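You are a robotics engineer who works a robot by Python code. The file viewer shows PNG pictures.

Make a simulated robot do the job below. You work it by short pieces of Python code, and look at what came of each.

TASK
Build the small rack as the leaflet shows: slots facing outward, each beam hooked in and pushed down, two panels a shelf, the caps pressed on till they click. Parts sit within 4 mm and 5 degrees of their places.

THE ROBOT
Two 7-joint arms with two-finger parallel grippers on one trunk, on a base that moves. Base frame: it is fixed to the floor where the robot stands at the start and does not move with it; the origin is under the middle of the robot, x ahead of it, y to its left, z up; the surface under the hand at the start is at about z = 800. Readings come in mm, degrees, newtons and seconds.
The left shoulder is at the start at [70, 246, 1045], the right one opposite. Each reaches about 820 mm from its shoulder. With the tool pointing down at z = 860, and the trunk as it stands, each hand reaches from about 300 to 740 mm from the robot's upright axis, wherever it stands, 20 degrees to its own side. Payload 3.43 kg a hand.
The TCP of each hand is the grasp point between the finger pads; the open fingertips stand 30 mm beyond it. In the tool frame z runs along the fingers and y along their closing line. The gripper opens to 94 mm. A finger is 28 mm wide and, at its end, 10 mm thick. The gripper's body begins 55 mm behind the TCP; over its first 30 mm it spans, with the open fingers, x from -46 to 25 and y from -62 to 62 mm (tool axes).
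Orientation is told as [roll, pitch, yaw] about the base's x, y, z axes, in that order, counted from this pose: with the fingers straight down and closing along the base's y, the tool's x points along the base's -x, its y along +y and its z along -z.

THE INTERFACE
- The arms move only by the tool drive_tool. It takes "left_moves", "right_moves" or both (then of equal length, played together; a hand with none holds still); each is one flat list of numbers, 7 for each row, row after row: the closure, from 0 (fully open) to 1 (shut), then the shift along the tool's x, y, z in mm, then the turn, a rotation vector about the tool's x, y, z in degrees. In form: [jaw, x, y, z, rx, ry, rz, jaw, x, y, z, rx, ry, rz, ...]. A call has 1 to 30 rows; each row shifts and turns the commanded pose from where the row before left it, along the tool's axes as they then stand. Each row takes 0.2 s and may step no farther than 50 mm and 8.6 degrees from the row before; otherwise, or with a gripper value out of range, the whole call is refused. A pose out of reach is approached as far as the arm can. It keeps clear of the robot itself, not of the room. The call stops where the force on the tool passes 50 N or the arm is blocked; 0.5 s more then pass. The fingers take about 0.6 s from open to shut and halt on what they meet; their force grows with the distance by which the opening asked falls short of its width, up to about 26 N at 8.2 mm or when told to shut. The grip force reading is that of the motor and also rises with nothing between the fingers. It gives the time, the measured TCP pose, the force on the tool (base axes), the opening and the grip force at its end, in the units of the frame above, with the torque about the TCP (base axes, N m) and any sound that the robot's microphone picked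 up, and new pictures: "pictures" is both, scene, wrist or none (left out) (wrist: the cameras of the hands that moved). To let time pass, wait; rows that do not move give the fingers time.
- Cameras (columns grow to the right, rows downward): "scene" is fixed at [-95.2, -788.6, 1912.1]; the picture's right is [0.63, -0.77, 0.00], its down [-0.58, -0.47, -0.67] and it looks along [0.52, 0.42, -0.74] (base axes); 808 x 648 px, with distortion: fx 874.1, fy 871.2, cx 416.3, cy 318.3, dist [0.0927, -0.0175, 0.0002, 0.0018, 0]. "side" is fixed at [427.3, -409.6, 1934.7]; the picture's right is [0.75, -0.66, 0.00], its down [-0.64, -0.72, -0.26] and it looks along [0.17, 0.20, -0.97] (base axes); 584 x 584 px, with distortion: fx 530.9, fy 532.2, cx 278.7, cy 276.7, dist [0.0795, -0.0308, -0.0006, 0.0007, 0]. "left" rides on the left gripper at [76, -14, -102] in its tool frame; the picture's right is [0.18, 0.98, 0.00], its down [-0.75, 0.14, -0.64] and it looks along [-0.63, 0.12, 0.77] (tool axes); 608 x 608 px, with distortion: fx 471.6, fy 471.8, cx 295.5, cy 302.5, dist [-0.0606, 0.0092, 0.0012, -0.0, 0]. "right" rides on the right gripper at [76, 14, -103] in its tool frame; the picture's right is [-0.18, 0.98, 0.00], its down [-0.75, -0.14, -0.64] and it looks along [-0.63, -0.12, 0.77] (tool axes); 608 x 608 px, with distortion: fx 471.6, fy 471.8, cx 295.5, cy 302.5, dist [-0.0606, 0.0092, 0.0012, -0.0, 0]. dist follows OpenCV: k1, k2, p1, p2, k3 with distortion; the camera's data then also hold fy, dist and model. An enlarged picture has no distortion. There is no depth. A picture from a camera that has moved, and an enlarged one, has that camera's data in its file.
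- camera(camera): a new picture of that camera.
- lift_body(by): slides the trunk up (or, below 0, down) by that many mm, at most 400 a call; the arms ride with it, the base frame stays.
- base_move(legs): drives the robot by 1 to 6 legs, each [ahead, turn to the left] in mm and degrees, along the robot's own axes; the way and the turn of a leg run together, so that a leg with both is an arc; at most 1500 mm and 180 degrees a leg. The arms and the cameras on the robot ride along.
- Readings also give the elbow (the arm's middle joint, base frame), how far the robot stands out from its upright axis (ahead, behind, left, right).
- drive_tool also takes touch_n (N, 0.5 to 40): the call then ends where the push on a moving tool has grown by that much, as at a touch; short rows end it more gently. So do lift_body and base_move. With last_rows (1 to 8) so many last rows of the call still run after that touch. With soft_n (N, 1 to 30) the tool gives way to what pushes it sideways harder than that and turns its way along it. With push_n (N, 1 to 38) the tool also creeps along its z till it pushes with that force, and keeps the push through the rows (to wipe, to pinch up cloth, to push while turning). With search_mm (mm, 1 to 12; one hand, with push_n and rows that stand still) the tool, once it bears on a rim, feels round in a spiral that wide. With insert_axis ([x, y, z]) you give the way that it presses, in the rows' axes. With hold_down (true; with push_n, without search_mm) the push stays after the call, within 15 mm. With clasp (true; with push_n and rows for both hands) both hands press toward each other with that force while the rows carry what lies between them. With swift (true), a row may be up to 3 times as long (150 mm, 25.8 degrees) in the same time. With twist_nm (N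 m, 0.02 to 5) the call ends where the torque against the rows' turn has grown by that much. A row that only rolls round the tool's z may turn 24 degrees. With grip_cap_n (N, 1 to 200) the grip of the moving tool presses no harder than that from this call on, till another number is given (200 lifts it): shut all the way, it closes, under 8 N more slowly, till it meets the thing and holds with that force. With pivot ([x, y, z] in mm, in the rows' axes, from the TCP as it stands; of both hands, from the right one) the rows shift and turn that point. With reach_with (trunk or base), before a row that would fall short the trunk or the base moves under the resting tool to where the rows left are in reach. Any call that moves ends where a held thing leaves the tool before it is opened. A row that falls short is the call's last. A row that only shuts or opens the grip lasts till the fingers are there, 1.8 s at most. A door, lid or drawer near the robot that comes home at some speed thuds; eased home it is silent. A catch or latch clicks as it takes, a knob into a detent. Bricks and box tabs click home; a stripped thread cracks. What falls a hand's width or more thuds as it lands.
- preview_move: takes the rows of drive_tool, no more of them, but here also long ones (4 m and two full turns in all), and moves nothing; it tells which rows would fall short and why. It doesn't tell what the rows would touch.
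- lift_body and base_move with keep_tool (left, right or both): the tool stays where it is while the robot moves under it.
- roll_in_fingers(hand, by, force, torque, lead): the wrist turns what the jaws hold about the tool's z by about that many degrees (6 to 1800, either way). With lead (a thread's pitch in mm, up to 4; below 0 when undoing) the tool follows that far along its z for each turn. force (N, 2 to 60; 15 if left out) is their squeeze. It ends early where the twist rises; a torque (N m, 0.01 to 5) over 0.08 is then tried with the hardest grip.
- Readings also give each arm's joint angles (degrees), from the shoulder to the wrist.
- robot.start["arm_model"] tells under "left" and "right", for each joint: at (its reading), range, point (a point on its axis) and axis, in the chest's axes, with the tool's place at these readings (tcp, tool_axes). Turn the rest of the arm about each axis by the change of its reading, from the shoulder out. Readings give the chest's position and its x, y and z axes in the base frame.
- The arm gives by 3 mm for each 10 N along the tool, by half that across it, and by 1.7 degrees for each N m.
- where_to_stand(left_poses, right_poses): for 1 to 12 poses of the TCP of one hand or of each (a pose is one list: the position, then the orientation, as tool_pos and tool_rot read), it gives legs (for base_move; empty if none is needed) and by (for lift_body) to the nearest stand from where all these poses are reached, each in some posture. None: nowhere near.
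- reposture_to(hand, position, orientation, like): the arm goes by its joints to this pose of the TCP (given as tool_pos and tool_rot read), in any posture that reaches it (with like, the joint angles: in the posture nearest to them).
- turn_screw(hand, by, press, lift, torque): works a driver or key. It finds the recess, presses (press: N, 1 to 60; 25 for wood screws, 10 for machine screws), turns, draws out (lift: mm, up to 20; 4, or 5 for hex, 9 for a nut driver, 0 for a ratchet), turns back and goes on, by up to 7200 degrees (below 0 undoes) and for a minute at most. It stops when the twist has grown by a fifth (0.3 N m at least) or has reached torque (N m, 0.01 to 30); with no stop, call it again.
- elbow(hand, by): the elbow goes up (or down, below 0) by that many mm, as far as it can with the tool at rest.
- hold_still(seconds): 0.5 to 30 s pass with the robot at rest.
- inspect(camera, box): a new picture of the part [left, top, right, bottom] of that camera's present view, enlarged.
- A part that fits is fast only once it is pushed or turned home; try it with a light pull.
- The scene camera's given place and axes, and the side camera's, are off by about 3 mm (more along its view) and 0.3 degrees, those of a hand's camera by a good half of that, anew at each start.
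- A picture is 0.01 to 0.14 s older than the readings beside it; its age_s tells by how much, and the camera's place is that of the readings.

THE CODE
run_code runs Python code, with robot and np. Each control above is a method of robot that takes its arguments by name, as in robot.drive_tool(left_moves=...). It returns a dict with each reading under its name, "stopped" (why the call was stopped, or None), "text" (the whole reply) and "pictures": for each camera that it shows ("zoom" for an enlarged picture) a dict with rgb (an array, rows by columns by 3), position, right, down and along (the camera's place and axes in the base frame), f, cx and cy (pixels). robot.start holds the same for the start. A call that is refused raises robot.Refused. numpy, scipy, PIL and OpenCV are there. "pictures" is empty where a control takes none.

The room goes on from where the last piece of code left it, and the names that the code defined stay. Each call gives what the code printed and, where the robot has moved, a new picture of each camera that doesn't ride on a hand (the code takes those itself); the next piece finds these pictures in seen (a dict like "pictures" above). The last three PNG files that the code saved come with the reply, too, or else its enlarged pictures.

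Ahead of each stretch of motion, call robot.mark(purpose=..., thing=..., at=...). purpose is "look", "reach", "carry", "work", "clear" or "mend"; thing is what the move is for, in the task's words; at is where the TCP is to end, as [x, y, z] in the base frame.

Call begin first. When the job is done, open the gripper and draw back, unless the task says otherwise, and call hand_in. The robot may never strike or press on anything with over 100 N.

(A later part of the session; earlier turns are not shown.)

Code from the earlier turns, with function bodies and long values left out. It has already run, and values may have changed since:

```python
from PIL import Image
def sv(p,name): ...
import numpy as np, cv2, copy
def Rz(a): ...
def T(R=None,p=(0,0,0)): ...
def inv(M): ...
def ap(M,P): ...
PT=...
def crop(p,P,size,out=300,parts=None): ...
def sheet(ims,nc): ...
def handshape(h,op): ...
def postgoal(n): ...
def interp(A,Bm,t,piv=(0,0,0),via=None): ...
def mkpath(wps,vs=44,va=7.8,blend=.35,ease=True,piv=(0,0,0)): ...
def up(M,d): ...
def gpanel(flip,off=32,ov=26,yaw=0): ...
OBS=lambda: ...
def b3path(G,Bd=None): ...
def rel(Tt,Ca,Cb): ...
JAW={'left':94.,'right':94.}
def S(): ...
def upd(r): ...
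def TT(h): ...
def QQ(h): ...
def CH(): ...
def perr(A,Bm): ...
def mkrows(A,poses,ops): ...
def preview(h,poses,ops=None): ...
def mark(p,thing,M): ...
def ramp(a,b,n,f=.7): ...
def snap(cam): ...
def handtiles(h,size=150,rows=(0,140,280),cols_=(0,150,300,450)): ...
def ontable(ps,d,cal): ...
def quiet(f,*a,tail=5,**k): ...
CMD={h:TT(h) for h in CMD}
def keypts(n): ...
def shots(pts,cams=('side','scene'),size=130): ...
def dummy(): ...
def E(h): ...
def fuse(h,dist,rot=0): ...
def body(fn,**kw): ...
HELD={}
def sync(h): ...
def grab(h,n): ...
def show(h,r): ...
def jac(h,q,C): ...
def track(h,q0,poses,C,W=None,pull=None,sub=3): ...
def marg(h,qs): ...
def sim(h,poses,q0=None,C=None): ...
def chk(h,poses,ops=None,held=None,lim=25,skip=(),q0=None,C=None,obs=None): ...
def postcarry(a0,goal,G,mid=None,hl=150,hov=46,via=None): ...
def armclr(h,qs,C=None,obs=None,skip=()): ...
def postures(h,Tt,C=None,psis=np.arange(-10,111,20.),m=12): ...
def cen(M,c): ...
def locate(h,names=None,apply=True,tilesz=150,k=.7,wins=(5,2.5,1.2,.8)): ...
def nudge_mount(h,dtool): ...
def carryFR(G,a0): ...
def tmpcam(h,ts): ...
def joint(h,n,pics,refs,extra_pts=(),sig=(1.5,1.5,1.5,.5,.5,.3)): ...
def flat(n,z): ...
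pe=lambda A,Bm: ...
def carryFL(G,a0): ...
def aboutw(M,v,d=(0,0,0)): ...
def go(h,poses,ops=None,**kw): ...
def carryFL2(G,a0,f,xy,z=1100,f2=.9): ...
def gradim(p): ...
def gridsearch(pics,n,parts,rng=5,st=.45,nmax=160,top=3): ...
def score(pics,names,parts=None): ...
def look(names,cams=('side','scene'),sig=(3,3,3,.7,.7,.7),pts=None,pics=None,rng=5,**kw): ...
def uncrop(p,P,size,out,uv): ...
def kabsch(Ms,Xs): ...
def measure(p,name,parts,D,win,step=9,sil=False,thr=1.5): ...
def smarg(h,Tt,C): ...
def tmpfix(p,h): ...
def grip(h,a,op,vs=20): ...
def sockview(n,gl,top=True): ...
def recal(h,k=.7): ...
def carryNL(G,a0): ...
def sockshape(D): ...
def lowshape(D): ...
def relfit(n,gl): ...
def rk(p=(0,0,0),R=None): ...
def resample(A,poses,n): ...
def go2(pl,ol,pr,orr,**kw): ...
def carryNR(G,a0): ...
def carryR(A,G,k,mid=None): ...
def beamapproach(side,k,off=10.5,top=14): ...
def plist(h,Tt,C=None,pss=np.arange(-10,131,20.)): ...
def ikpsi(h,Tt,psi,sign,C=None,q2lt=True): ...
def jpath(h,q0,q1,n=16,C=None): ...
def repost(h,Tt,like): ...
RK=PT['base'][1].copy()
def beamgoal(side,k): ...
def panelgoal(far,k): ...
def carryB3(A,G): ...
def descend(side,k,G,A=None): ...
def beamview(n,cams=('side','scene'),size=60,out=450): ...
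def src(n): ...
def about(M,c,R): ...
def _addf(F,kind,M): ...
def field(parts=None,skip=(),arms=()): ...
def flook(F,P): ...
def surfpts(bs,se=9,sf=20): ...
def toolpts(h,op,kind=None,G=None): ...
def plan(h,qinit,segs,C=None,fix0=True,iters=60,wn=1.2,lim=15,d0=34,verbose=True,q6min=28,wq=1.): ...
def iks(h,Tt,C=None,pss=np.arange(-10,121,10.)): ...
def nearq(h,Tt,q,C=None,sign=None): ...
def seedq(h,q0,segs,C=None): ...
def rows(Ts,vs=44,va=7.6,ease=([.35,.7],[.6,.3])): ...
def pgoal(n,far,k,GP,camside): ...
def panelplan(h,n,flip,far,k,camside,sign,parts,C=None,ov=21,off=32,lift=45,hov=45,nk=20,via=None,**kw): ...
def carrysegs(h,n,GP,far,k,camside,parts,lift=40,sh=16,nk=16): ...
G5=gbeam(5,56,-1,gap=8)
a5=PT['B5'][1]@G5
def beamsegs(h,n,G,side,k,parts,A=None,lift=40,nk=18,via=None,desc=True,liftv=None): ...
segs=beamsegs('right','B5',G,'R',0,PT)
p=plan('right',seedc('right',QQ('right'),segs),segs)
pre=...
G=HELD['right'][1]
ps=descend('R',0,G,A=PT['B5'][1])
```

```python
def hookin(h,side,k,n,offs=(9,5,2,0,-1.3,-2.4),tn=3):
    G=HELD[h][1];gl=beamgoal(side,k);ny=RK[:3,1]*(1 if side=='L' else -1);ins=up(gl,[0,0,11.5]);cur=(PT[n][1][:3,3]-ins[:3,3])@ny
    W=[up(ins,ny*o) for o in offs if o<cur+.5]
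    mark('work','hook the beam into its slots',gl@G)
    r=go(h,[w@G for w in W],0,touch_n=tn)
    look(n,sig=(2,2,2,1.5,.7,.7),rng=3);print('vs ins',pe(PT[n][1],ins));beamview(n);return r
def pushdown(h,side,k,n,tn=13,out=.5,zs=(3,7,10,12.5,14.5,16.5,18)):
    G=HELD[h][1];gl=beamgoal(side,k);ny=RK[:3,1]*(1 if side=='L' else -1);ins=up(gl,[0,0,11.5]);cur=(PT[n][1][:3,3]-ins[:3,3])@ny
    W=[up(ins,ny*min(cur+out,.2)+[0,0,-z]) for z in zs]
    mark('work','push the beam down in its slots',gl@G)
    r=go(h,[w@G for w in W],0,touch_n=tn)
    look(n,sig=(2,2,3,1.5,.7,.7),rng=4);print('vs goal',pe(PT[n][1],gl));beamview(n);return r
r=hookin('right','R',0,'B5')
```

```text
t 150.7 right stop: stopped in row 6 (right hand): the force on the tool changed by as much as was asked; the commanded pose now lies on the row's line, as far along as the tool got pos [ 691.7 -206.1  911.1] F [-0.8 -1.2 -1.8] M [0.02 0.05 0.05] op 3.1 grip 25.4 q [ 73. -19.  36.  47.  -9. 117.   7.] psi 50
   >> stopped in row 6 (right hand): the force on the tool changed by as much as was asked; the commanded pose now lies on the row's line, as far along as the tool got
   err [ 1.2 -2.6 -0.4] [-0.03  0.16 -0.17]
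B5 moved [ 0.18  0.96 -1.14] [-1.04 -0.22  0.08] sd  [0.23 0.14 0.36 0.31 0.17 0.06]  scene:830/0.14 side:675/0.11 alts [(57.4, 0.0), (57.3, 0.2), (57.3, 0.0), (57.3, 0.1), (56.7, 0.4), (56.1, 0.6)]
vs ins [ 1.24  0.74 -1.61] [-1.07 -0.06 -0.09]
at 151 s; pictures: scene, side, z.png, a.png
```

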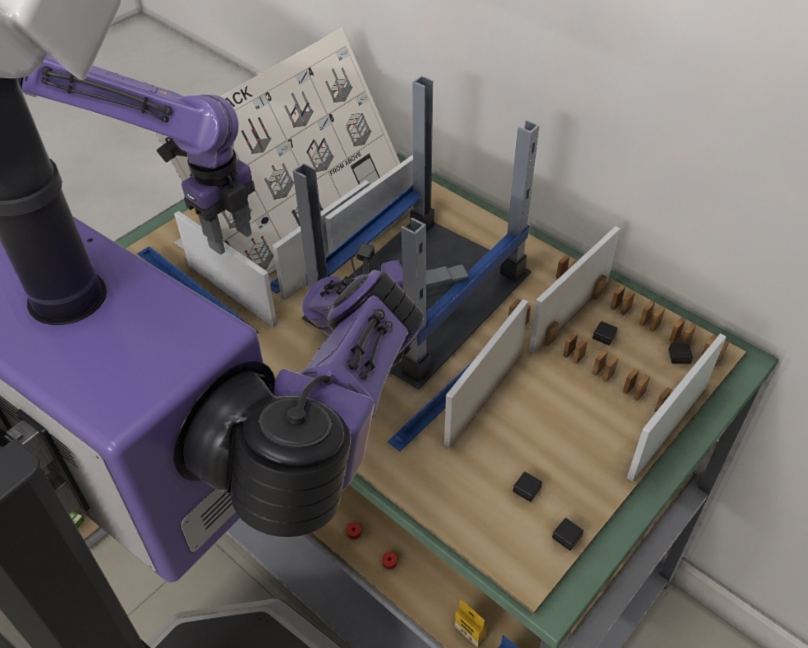

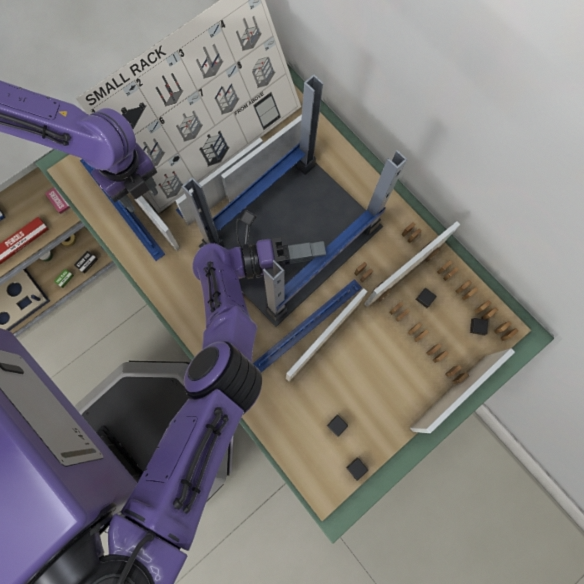

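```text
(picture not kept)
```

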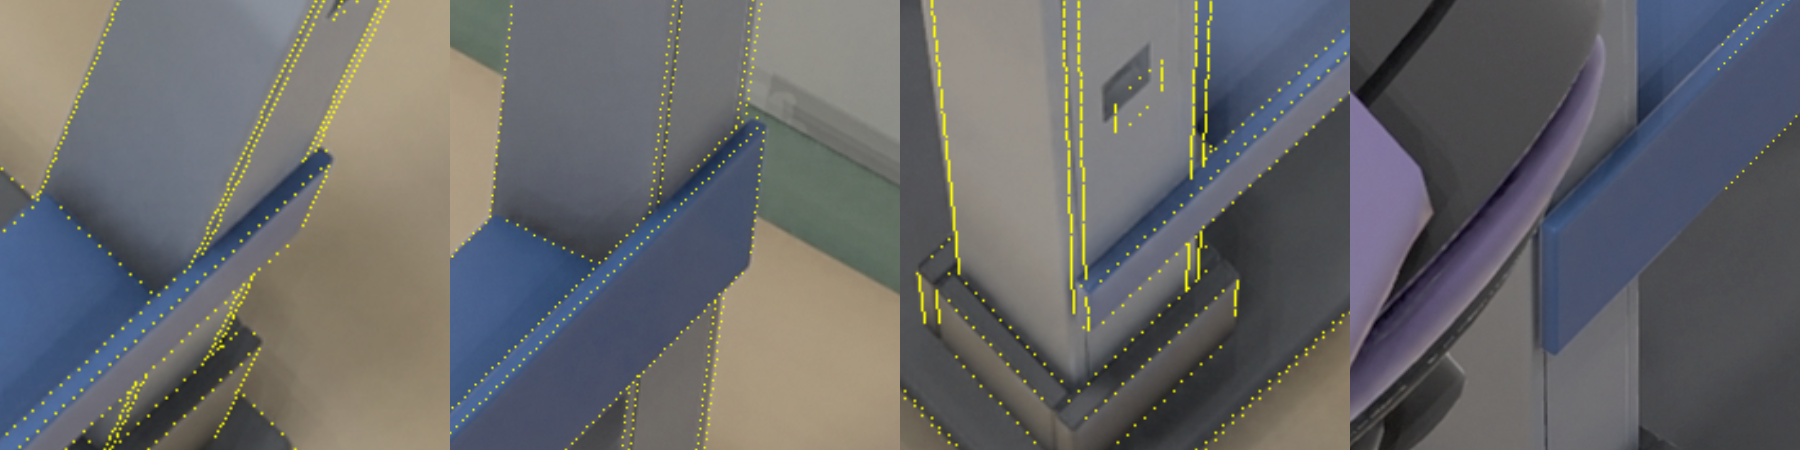

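```python
r=pushdown('right','R',0,'B5',out=.3,zs=(4,7.5,10,12.5,14.5,16.5,18))
```

```text
t 152.9 right stop: stopped in row 7 (right hand): the force on the tool changed by as much as was asked; the commanded pose now lies on the row's line, as far along as the tool got pos [ 691.7 -204.8  901.9] F [ 1.5 -2.   2.1] M [-0.12  0.07  0.02] op 3.2 grip 26.2 q [ 71. -19.  36.  43.  -9. 115.   8.] psi 51
   >> stopped in row 7 (right hand): the force on the tool changed by as much as was asked; the commanded pose now lies on the row's line, as far along as the tool got
   err [1.3 1.6 6.5] [-0.84 -0.45 -0.1 ]
B5 moved [-0.03 -1.36 -0.13] [-0.65  0.27 -0.04] sd  [0.23 0.14 0.36 0.32 0.17 0.06]  scene:864/0.16 side:674/0.12 alts [(56.6, 0.0), (56.6, 0.1), (56.6, 0.1), (56.6, 0.0), (56.5, 0.1), (56.5, 0.1)]
vs goal [1.2  0.68 0.55] [-1.48 -0.17 -0.13]
at 153 s; pictures: scene, side, z.png, a.png
```

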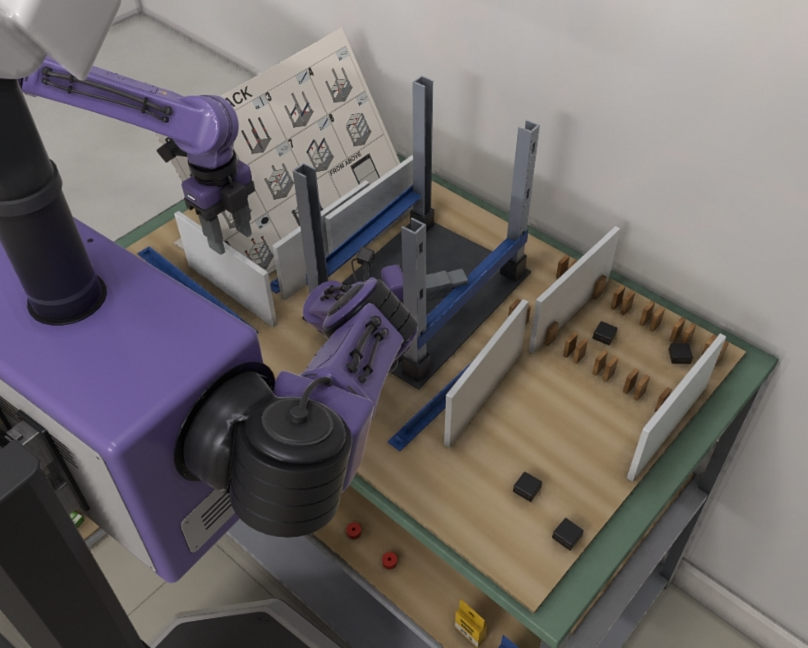

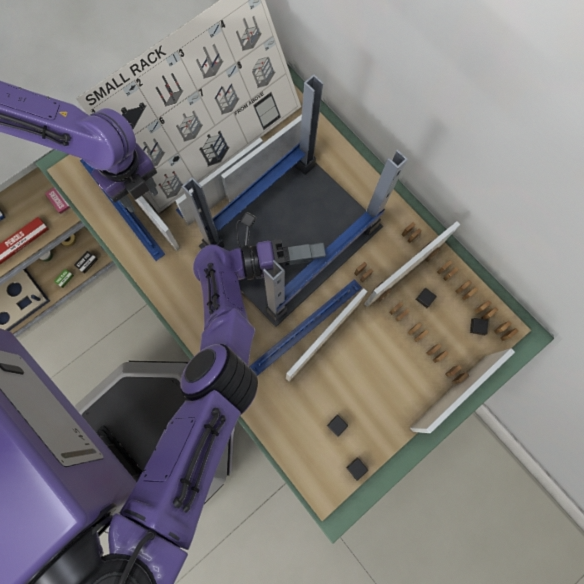

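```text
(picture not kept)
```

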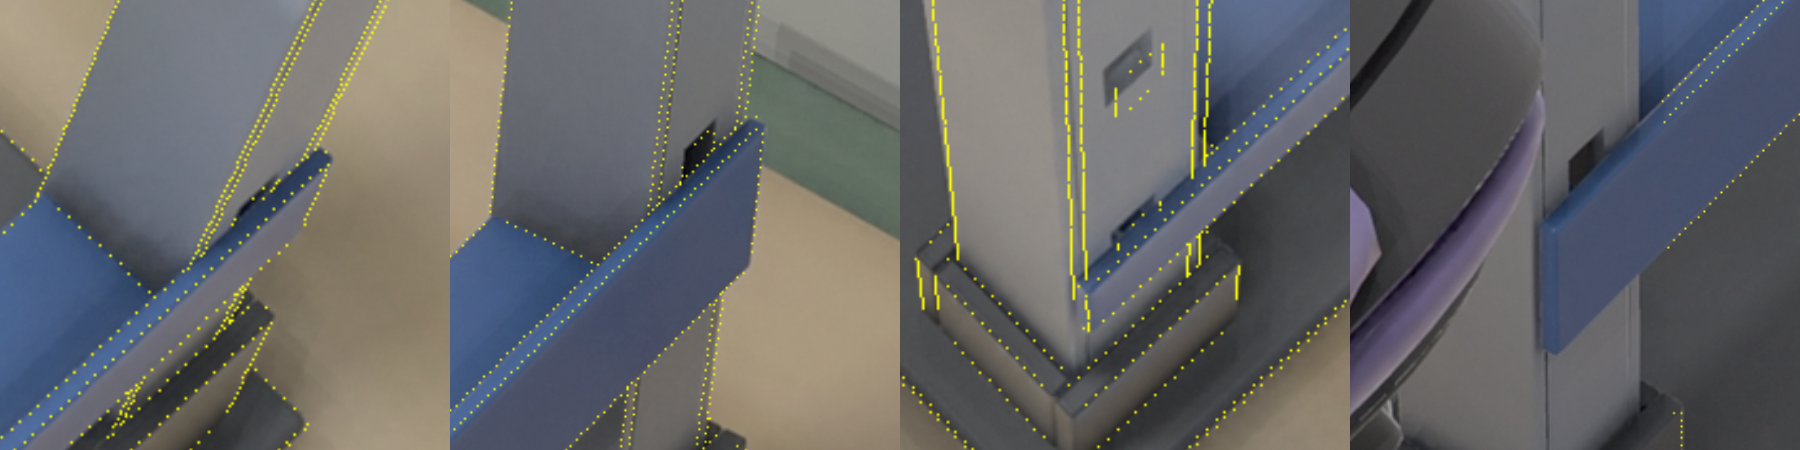

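```python
GP4=gpanel(1,off=32,ov=21);a4=PT['A4'][1]@GP4
A=E('right');F=field(PT);gh=toolpts('right',40)
w0=up(A,[0,0,8]);w1=up(about(w0,ap(w0,[0,0,-190]),Rz(5.5)),[-3,0,3])
w2=up(w1,[0,0,130]);w3=T(interp(w1,a4,.25)[:3,:3],[680,-220,1200]);w4=T(interp(w1,a4,.75)[:3,:3],[600,-350,1200])
segs=[dict(n=1,goal=w1,F=F,g=gh,free=False),dict(n=20,goal=up(a4,45),F=F,g=gh,via=[w2,w3,w4]),dict(n=2,goal=a4,F=F,g=gh,free=False,stop=True)]
P3_=dict(PT);P3_['A1']=('panel',panelgoal(1,0))
cs,gA4=carrysegs('right','A4',GP4,0,0,1,P3_);cs[1]['via']=[up(a4,[0,0,330]),up(cs[1]['goal'],60)]
p=plan('right',seedc('right',QQ('right'),segs+cs),segs+cs,iters=80);pshow(p,2);pR=p
pr=[up(A,1),w0]+rows([w0]+p['T'][1:22])
chk('right',pr,40,held=False,lim=28);preview('right',pr,40)
locate('left');look('A1',sig=(2,2,0,0,0,1),rng=3)
c=snap('left');Image.fromarray(c['rgb']).save('a.png')
```

```text
plan cost 57 it 14 clr 11 arm 8 marg (3.6, 'q2@0') null 4 len 35.7 q [ 71. -19.  36.  43.  -9. 115.   8.] [ 89.  -8.  35.  95. -38. 125.  12.]
[ 698. -189.  913.] [ 0.9 -0.5 -0. ] [0.5 0.9 0. ] [ 74. -18.  37.  48. -11. 113.   9.] [99.  8.]
[ 701. -185.  960.] [ 0.9 -0.4 -0.2] [0.4 0.9 0.1] [ 87.  -9.  46.  69.  -9. 110.  12.] [18. 16.]
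[ 686. -187. 1002.] [ 0.9 -0.4 -0.3] [0.5 0.9 0.2] [ 94.  -3.  54.  80.  -2. 112.  11.] [19. 15.]
[ 686. -194. 1036.] [ 0.8 -0.4 -0.5] [0.6 0.8 0.2] [ 96.   2.  63.  83.   6. 112.   9.] [25. 16.]
[ 701. -212. 1050.] [ 0.7 -0.4 -0.6] [0.7 0.7 0.3] [ 95.   7.  71.  80.  13. 110.   7.] [24. 21.]
[ 708. -244. 1055.] [ 0.5 -0.4 -0.7] [0.8 0.6 0.3] [ 94.  14.  77.  79.  20. 109.   6.] [27. 29.]
[ 702. -279. 1054.] [ 0.4 -0.3 -0.9] [0.9 0.4 0.3] [ 92.  21.  83.  81.  27. 110.   5.] [26. 37.]
[ 681. -311. 1047.] [ 0.3 -0.2 -0.9] [0.9 0.3 0.2] [ 90.  29.  88.  86.  33. 110.   6.] [25. 50.]
[ 645. -333. 1033.] [ 0.2 -0.1 -1. ] [1.  0.2 0.1] [ 86.  37.  92.  93.  38. 111.  10.] [24. 50.]
[ 603. -346. 1016.] [ 0.1 -0.1 -1. ] [1.  0.1 0.1] [ 81.  44.  95. 101.  43. 111.  14.] [37. 50.]
[ 572. -353.  990.] [-0. -0. -1.] [ 1.   0.1 -0. ] [ 76.  49.  97. 106.  45. 108.  18.] [35. 50.]
[ 572. -353.  945.] [ 0.  0. -1.] [1.  0.1 0. ] [ 71.  48.  96. 103.  44. 102.  20.] [99. 50.]
[ 572. -353.  985.] [ 0.  0. -1.] [1.  0.1 0. ] [ 75.  49.  97. 105.  45. 107.  18.] [99. 50.]
[ 569. -341. 1033.] [ 0.1 -0.1 -1. ] [1.  0.2 0.1] [ 82.  48.  96. 111.  42. 112.  15.] [26. 50.]
[ 579. -338. 1082.] [ 0.3 -0.1 -0.9] [0.9 0.4 0.2] [ 91.  47.  92. 115.  35. 116.   9.] [25. 50.]
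[ 592. -321. 1122.] [ 0.5 -0.2 -0.8] [0.8 0.5 0.3] [ 99.  43.  88. 118.  26. 118.   5.] [24. 50.]
[ 601. -293. 1151.] [ 0.7 -0.2 -0.7] [0.6 0.7 0.4] [106.  37.  82. 120.  16. 118.   2.] [29. 50.]
[ 606. -258. 1172.] [ 0.8 -0.2 -0.5] [0.4 0.9 0.3] [111.  30.  75. 121.   6. 118.  -0.] [27. 50.]
[ 605. -221. 1182.] [ 0.9 -0.2 -0.3] [0.2 0.9 0.2] [115.  23.  68. 121.  -4. 117.  -2.] [30. 50.]
[ 601. -188. 1178.] [ 1.  -0.  -0.1] [0.1 1.  0.1] [118.  15.  61. 121. -14. 117.  -2.] [29. 50.]
[ 597. -169. 1140.] [1. 0. 0.] [-0.  1. -0.] [116.   7.  53. 119. -24. 119.   0.] [30. 50.]
[ 594. -169. 1038.] [1. 0. 0.] [-0.  1.  0.] [104.  -2.  43. 110. -32. 124.   7.] [99. 50.]
[ 592. -169.  936.] [1. 0. 0.] [-0.  1.  0.] [ 89.  -8.  35.  95. -38. 125.  12.] [99. 50.]
rows 20 margin (3.5, 'q2@0') maxstep 13 min|q6| 107
  hand-B3 0.0@0; arm-P4 7.1@0; hand-B5 10.2@3; arm-P1 14.4@6; arm-base 19.2@0; hand-P4 19.3@5; hand-P1 23.8@9; arm-B3 25.5@0
  q first [ 70.8 -19.5  35.7  43.3  -9.2 115.6   7.3] last [ 76.8  48.8  95.7 105.5  46.5 107.   18.6] psi [51, 50, 53, 60, 67, 75, 81, 87, 92, 95]
preview: every row is in reach
base:330/0.14 P4:119/0.45 B1:434/0.10 B2:577/0.11 B3:138/0.11 A1:552/0.11 A2:258/0.20 A3:21/0.46
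seen-tracked [-1.56 -0.52 -3.25] [-0.56  0.2  -0.09] seen-read [-1.23 -1.34 -2.11] [-0.2   0.13  0.11]
A1 moved [0.07 0.08 0.  ] [ 0.    0.   -0.03] sd  [0.11 0.26 0.06]  scene:396/0.09 side:192/0.12 alts [(37.9, 0.0), (37.5, 0.2)]
at 153 s; pictures: scene, side, z.png, a.png
```

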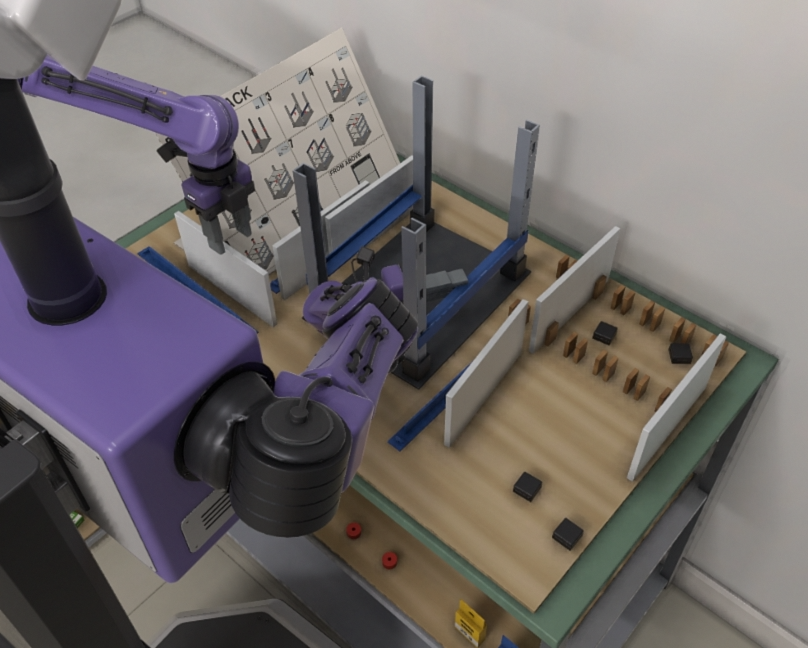

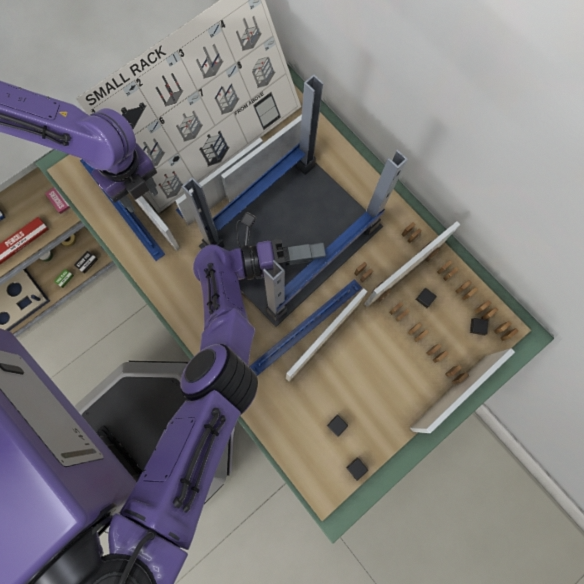

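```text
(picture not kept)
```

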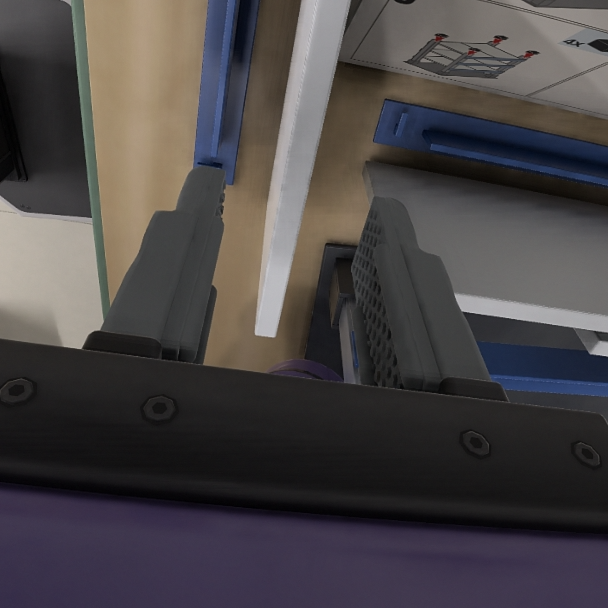

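```python
P=ap(E('right'),[100,10,-125]);ims=[]
PH=dict(PT);PH['h']=((lambda D:handshape('right',3)[7:9]),E('right'))
for p in shots([P],('side','scene'),110):
    p['occ']={};ims.append(crop(p,P,110,700,None));ims.append(crop(p,P,110,700,{k:PH[k] for k in('h','B3')}))
sv(sheet(ims,2),'a.png')
print(np.round(ap(inv(RK),ap(E('right'),[[107,0,-130],[107,34,-130],[97,0,-138],[107,0,-103]])),1))
```

```text
[[-66.3  90.2  91. ]
 [-66.5  90.  125. ]
 [-78.5  86.5  90.9]
 [-44.   75.   91. ]]
at 153 s; pictures: a.png
```

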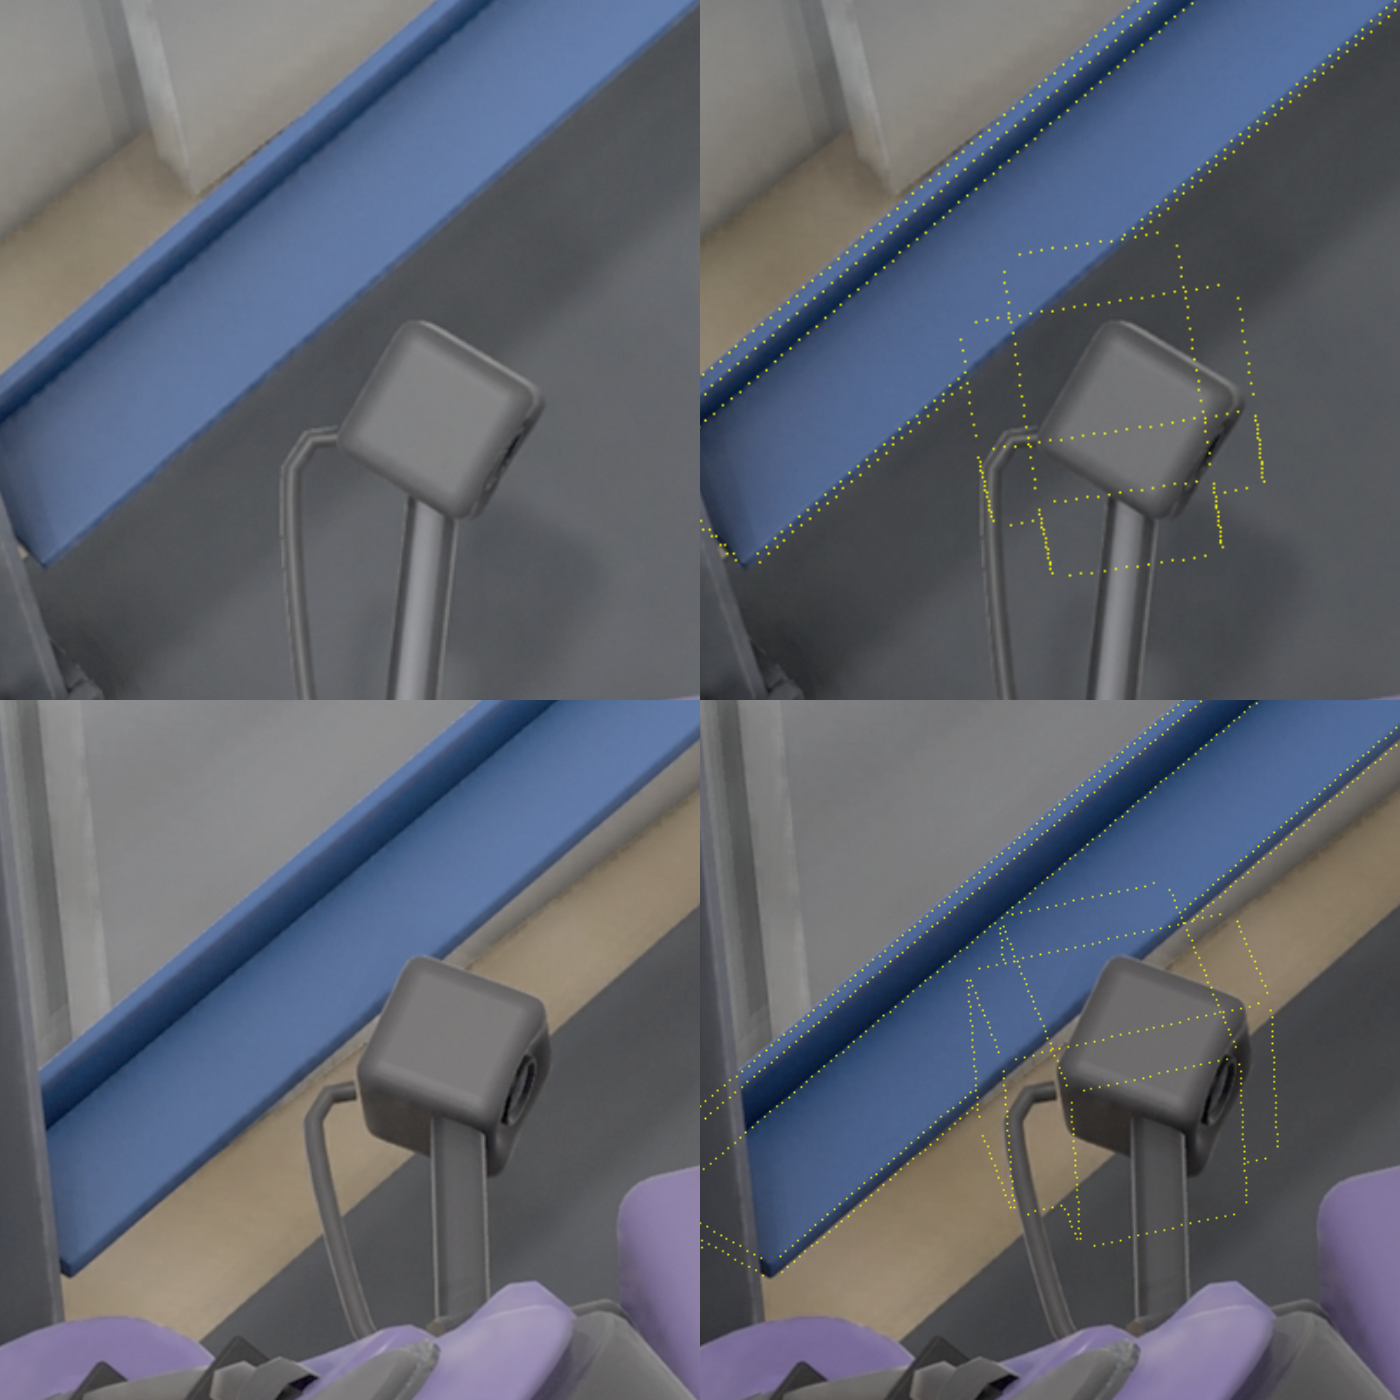

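```python
HELD.pop('right',None)
GP1=gpanel(-1,off=32,ov=21);a1=PT['A1'][1]@GP1
pl=mkpath([E('left'),up(a1,20),a1],vs=16,ease=([.5],[.6,.3]));n=len(pr)
mark('clear','second beam, then on to the second panel',pr[-1])
r=go2([E('left')]*(n-len(pl))+pl,[44]*(n-len(pl))+ramp(44,34,len(pl)),pr,[40]*n)
look(['B5'],sig=(2,2,3,1.5,.7,.7),rng=3);print(pe(PT['B5'][1],beamgoal('R',0)))
look(['P1','P2'],sig=(.5,.5,0,1,1,1),rng=4)
for n_,k in(('P1','NR'),('P2','FR')):print(n_,pe(PT[n_][1],postgoal(k)))
locate('left',apply=False)
c=snap('left');Image.fromarray(c['rgb']).save('a.png')
```

```text
t 157.4 left stop: None pos [505.3  88.9 946.1] F [-0.2  1.   0.7] M [ 0.02  0.02 -0.04] op 33.8 grip 0.1 q [115.  57.  43. 116. -68. -72. -21.] psi 66
   err [1.5 0.4 1. ] [ 0.01  0.2  -0.36]
t 157.4 right stop: None pos [ 573.6 -355.   986.2] F [-0.6 -0.4  0.4] M [ 0.   -0.02  0.01] op 40.3 grip 0.1 q [ 76.  50.  96. 106.  47. 106.  18.] psi 95
   err [ 1.3 -1.7 -3.9] [0.78 0.18 0.28]
B5 moved [-0.02 -0.67  0.14] [-0.22  0.2   0.13] sd  [0.31 0.19 0.74 0.43 0.17 0.06]  scene:190/0.17 side:641/0.13 alts [(43.3, 0.0), (43.1, 0.4), (41.1, 1.2), (39.3, 0.8), (39.0, 0.8), (38.0, 0.8)]
[1.18 0.01 0.7 ] [-1.71  0.03 -0.  ]
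P1 moved [-0.07  0.08  0.  ] [-0.02  0.01 -0.01] sd  [0.28 0.23 0.05 0.06 0.32]  scene:1351/0.08 side:571/0.15 alts [(72.8, 0.0), (72.8, 0.0)]
P2 moved [ 0.05 -0.06  0.  ] [ 0.02  0.   -0.05] sd  [0.42 0.22 0.05 0.09 0.37]  scene:552/0.07 side:934/0.17 alts [(63.7, 0.0), (62.3, 0.0)]
P1 [0.09 0.09 0.81] [-0.02  0.02  0.37]
P2 [0.07 0.07 0.66] [0.01 0.   0.17]
base:170/0.35 B1:458/0.11 B2:535/0.11 A1:552/0.07 A2:124/0.06
seen-tracked [ 0.53 -1.45 -0.24] [-0.08  0.32 -0.35] seen-read [-0.98 -1.86 -1.2 ] [-0.09  0.12  0.01]
at 157 s; pictures: scene, side, z.png, a.png
```

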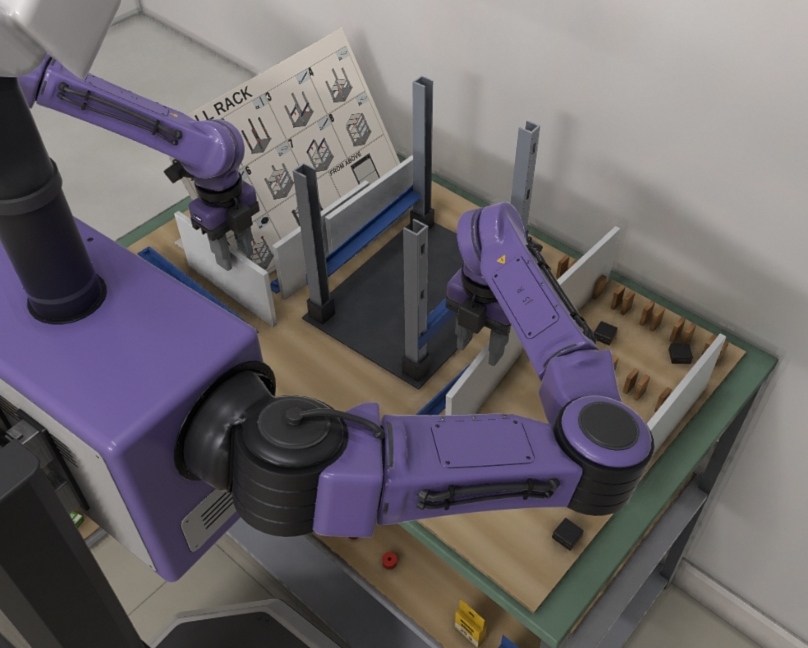

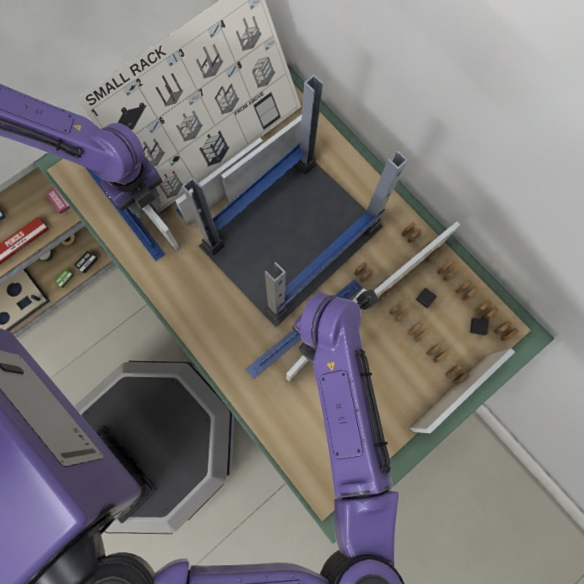

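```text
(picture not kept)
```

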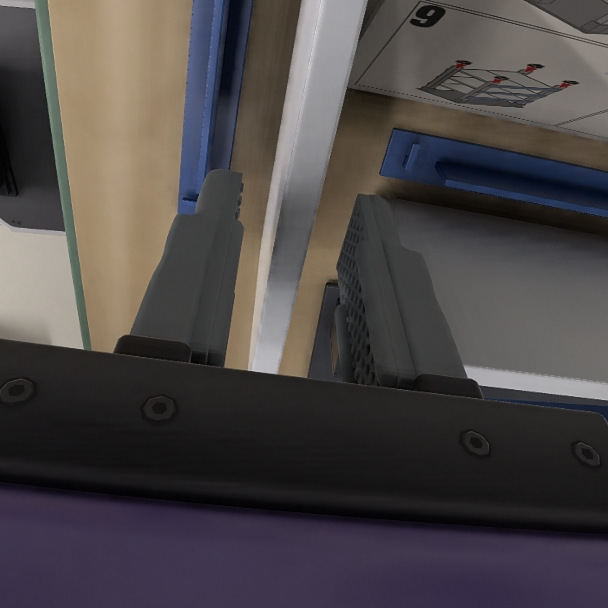

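```python
mark('reach','first panel',a1)
r=go('left',[a1,a1],[16,0])
grab('left','A1')
def arms_(h): return [(h,QQ(h),CH(),JAW[h] if h not in HELD else 10)]
def panelcarry(h,n,far,k,camside,via=None,nk=16,sh=14,lift=40,**kw):
    G=HELD[h][1];a=E(h);gp_=pgoal(n,far,k,G,camside);g=gp_@G;o='right' if h=='left' else 'left';F=field(PT,skip=[n],arms=arms_(o));gp=toolpts(h,10,'panel',G);nx=RK[:3,0]*(-1 if far else 1)
    top=up(g,nx*sh*1.5+[0,0,1150-g[2,3]]);pre=up(g,nx*sh+[0,0,24])
    segs=[dict(n=2,goal=up(a,lift),start=a,F=F,g=gp,free=False),dict(n=nk,goal=top,F=F,g=gp,via=via or [up(a,[0,0,320]),up(top,60)]),dict(n=max(1,int((top[2,3]-pre[2,3])/45)),goal=pre,F=F,g=gp,free=False)]
    p=plan(h,seedc(h,QQ(h),segs),segs,**kw);p.update(goal=gp_,top=top@inv(G),pre=pre@inv(G),ntop=nk+2);p['T'][0]=a;return p
p=panelcarry('left','A1',1,0,1,d0=40);pshow(p,2)
ps=rows(p['T'][:p['ntop']+1],vs=36,va=6.5,ease=([.12,.3,.6],[.6,.3]));chk('left',ps,0,lim=35);preview('left',ps,0)
```

```text
t 158.3 left stop: None pos [505.1  87.3 945.8] F [-0.7 -0.6  1. ] M [0.03 0.01 0.05] op 9.6 grip 26.0 q [115.  57.  43. 116. -69. -72. -20.] psi 66
   err [ 1.3 -1.2  0.7] [-0.01 -0.2   0.14]
plan cost 32 it 10 clr 15 arm 19 marg (14.5, 'q4@6') null 5 len 19.4 q [115.  57.  43. 116. -69. -72. -20.] [  87.   -8.   33.   77. -144. -101.   86.]
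[504.  88. 965.] [ 0.  0. -1.] [0. 1. 0.] [118.  58.  43. 118. -66. -75. -20.] [99. 50.]
[ 487.   84. 1015.] [ 0.  0. -1.] [-0.  1.  0.] [127.  61.  43. 124. -61. -83. -13.] [20. 50.]
[ 484.   72. 1088.] [ 0.1  0.1 -1. ] [-0.1  1.   0.1] [139.  60.  44. 129. -55. -91.   2.] [35. 50.]
[ 500.   65. 1161.] [ 0.3  0.2 -0.9] [-0.3  1.   0.1] [148.  56.  47. 129. -53. -96.  13.] [21. 50.]
[ 539.   50. 1206.] [ 0.5  0.3 -0.8] [-0.3  0.9  0.1] [150.  49.  50. 127. -63. -94.  20.] [23. 50.]
[ 579.    2. 1223.] [ 0.7  0.3 -0.7] [-0.3  1.   0.1] [146.  39.  53. 125. -78. -90.  30.] [63. 50.]
[ 616.  -56. 1229.] [ 0.9  0.2 -0.5] [-0.2  1.   0.1] [141.  28.  55. 121. -94. -88.  42.] [82. 50.]
[ 648. -113. 1223.] [ 1.   0.2 -0.2] [-0.2  1.   0. ] [ 134.   17.   54.  115. -110.  -90.   54.] [77. 50.]
[ 672. -157. 1189.] [ 1.   0.1 -0.1] [-0.1  1.   0. ] [ 125.    8.   50.  108. -125.  -94.   66.] [36. 50.]
[ 683. -166. 1096.] [1. 0. 0.] [-0.  1. -0.] [ 112.    1.   44.  100. -135. -100.   78.] [99. 22.]
[ 686. -165.  989.] [1. 0. 0.] [-0.  1. -0.] [  96.   -5.   37.   86. -141. -102.   84.] [99. 20.]
rows 22 margin (14.5, 'q4@7') maxstep 7 min|q6| 72
  part-table 3.9@0; hand-P1 9.9@21; hand-P4 10.9@20; part-leaf 11.0@0; part-foot 11.1@0; part-B1 18.1@0; part-P4 23.8@9; arm-P1 26.3@21; part-P2 29.7@21; part-P3 29.9@21
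  q first [115.5  57.2  42.8 116.7 -68.5 -72.4 -20.6] last [ 120.2    2.7   45.6  104.  -131.1  -96.8   73.9] psi [66, 67, 69, 67, 63, 59, 53, 48, 44, 42, 41]
preview: every row is in reach
at 158 s; pictures: scene, side
```

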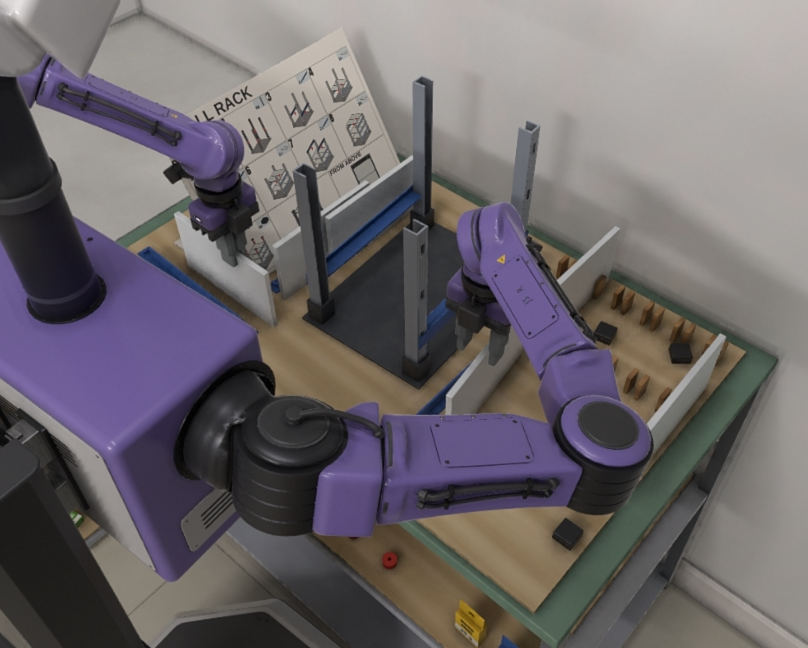

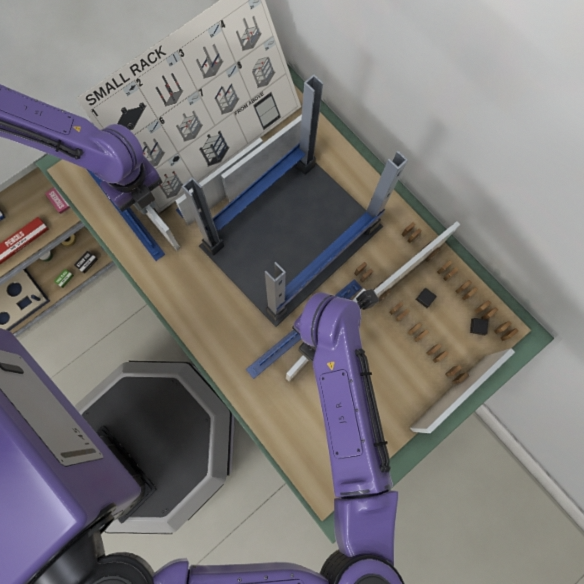

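```python
G=HELD['left'][1]
Ts=p['T'][:p['ntop']]+[up(p['T'][p['ntop']],[0,2,22])]
ps=rows(Ts,vs=36,va=6.5,ease=([.12,.3,.6],[.6,.3]));chk('left',ps,0,lim=25)
mark('carry','first panel to the lowest shelf, far half',p['goal']@G)
r=go('left',ps,0)
def panelview(n,cams=('side','scene'),size=60,out=400):
    ims=[]
    for x in(-62,62):
      for y in(-110,110):
        P=ap(PT[n][1],[x,y,0])
        for p_ in shots([P],cams,60):ims.append(crop(p_,P,size,out,PT))
    sv(sheet(ims,4),'a.png')
if not r['bad']:
    look('A1',sig=(3,3,3,2,3,1.5),rng=5);print(pe(PT['A1'][1],p['top']));print(np.round(HELD['left'][1],2));panelview('A1')
```

```text
rows 21 margin (14.5, 'q4@7') maxstep 8 min|q6| 72
  part-table 4.0@0; part-leaf 11.0@0; part-foot 11.1@0; hand-P4 14.6@20; part-B1 18.2@0; part-P4 23.1@9; hand-P1 23.5@20
  q first [115.5  57.2  42.8 116.7 -68.5 -72.4 -20.6] last [ 123.     4.3   46.8  105.4 -130.3  -95.1   71.5] psi [66, 67, 69, 67, 63, 58, 52, 47, 43, 41, 40]
t 163.1 left stop: None pos [ 681.  -160.9 1172.8] F [ 0.  -0.3 -1.4] M [-0.04  0.13 -0.02] op 9.6 grip 25.9 q [ 123.    5.   47.  106. -131.  -95.   71.] psi 41
   err [0.1 2.7 0.8] [-0.01  0.2  -0.26]
A1 moved [2.19 1.17 4.05] [-0.18  0.42 -0.41] sd  [0.24 0.19 0.28 0.1  0.16 0.11]  scene:375/0.16 side:272/0.14 alts [(42.4, 0.0), (42.4, 0.0), (42.3, 0.2), (42.3, 0.2), (40.3, 0.8), (13.4, 4.4)]
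[ 2.29  3.95 26.21] [-0.18  0.51 -0.52]
[[ -0.   -0.    1.  -73. ]
 [ -1.    0.   -0.   33.6]
 [ -0.   -1.   -0.    4.7]
 [  0.    0.    0.    1. ]]
at 163 s; pictures: scene, side, z.png, a.png
```

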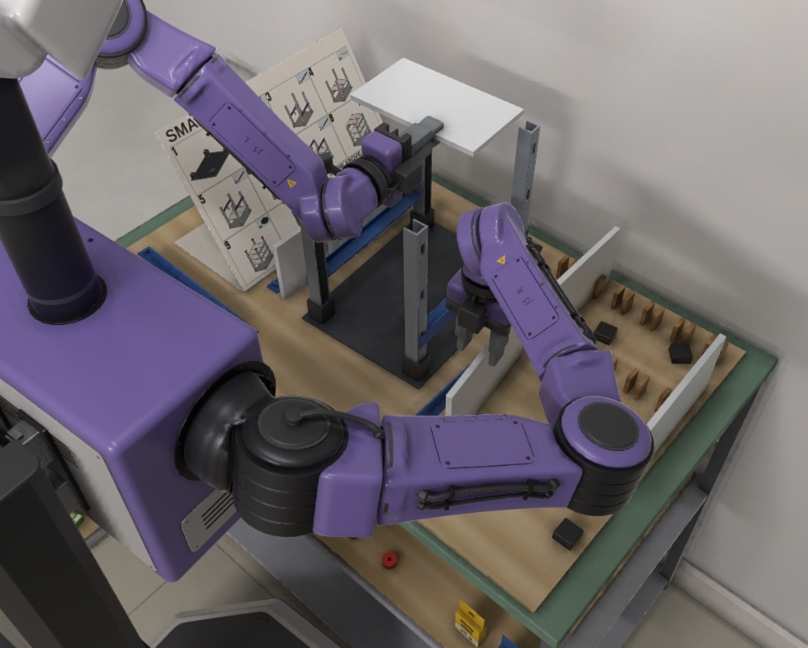

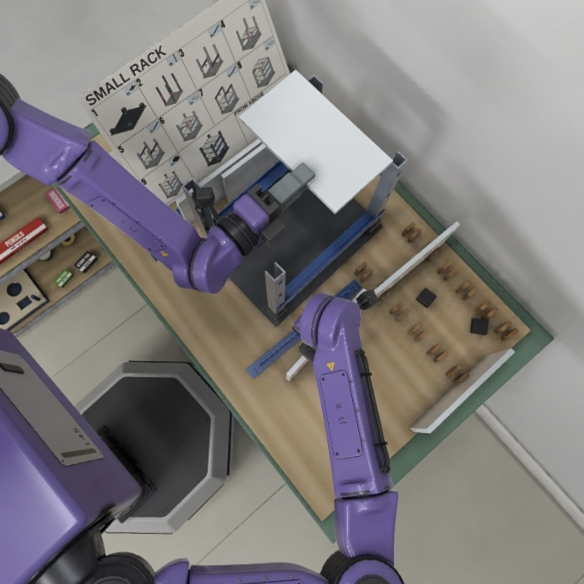

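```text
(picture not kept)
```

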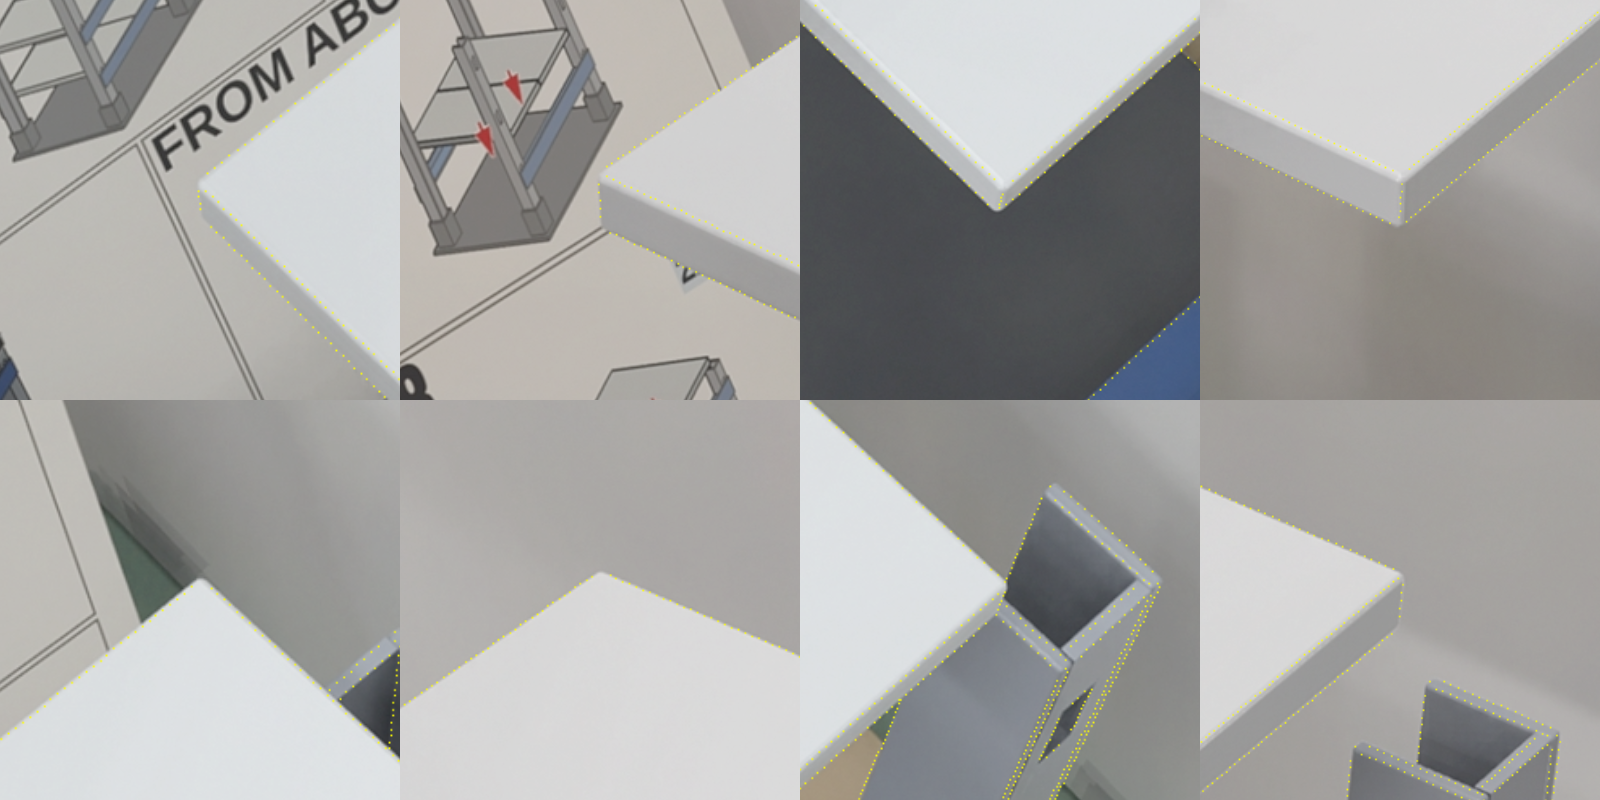

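```python
def pdesc(h,n,goal,far,sh0=16,sh1=5,hov=19,dy=0):
    G=HELD[h][1];nx=RK[:3,0]*(-1 if far else 1);ny=RK[:3,1];A=PT[n][1];z0=A[2,3]-goal[2,3]
    W=[A,up(goal,nx*sh0+ny*dy+[0,0,z0-25]),up(goal,nx*(sh0*.7+sh1*.3)+ny*dy+[0,0,min(hov+50,(z0-25+hov)/2)]),up(goal,nx*sh1+[0,0,hov])]
    return mkpath([w@G for w in W],vs=34,blend=.25,ease=([.25,.55],[.6,.3])),W[-1]
gA1=up(p['goal'],RK[:3,0]*1.0)
ps,pre=pdesc('left','A1',gA1,1,dy=2);chk('left',ps,0)
if preview('left',ps,0):
    r=go('left',ps,0)
    look('A1',sig=(3,3,3,1,1,1),rng=4);print(pe(PT['A1'][1],pre));panelview('A1')
```

```text
rows 10 margin (12.9, 'q2@9') maxstep 6 min|q6| 96
  part-P3 6.8@9; part-P2 7.1@9; part-B5 8.8@9; hand-P1 9.4@3; part-B3 9.4@9; hand-B5 9.8@9; hand-P4 10.6@0; arm-P1 14.0@9; hand-B3 17.2@8
  q first [ 121.8    4.4   46.8  105.1 -131.   -95.8   71.8] last [  85.7  -10.1   31.7   72.7 -143.3  -98.8   86.6] psi [41, 41, 42, 42, 42, 42, 42, 42, 42, 41]
preview: every row is in reach
t 165.6 left stop: None pos [ 698.2 -168.2  927.7] F [ 0.2  0.  -1.8] M [-0.04  0.11 -0.01] op 9.6 grip 26.4 q [  86.  -10.   32.   72. -143.  -99.   87.] psi 41
   err [ 2.2 -1.5  1.9] [-0.16 -0.08 -0.07]
A1 moved [ 0.01 -2.25  0.2 ] [ 0.16 -0.19  0.39] sd  [0.32 0.25 0.84 0.35 0.27 0.13]  scene:99/0.04 side:297/0.18 alts [(37.1, 0.0), (37.1, 0.0), (37.0, 0.0), (36.7, 0.3), (36.7, 0.3), (31.0, 1.0)]
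[ 0.68 -2.73  0.76] [ 0.11 -0.22  0.36]
at 166 s; pictures: scene, side, z.png, a.png
```

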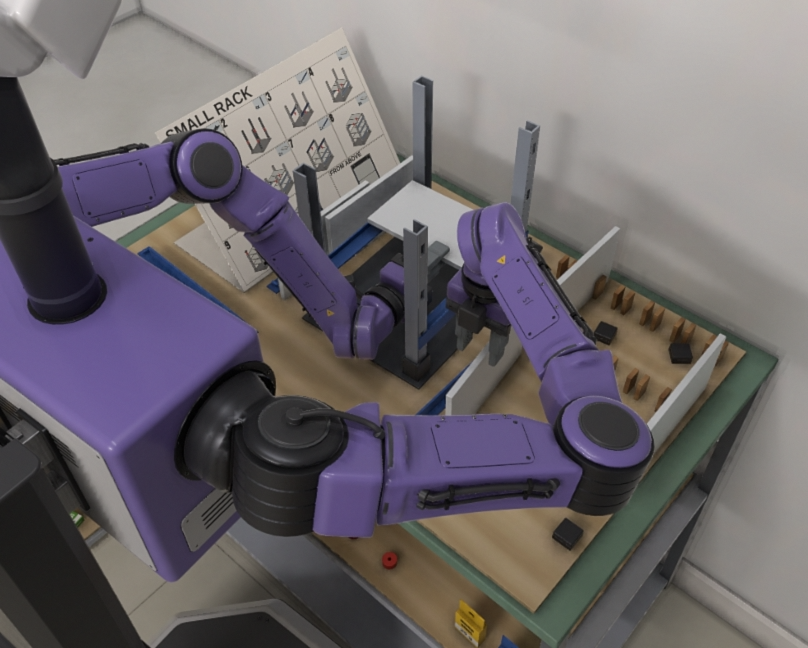

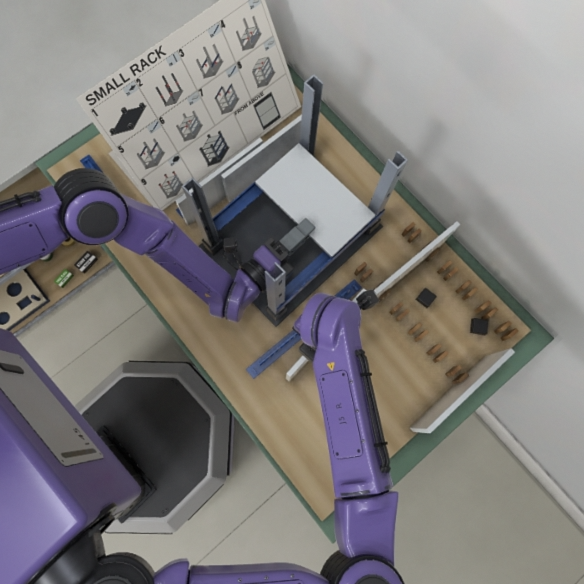

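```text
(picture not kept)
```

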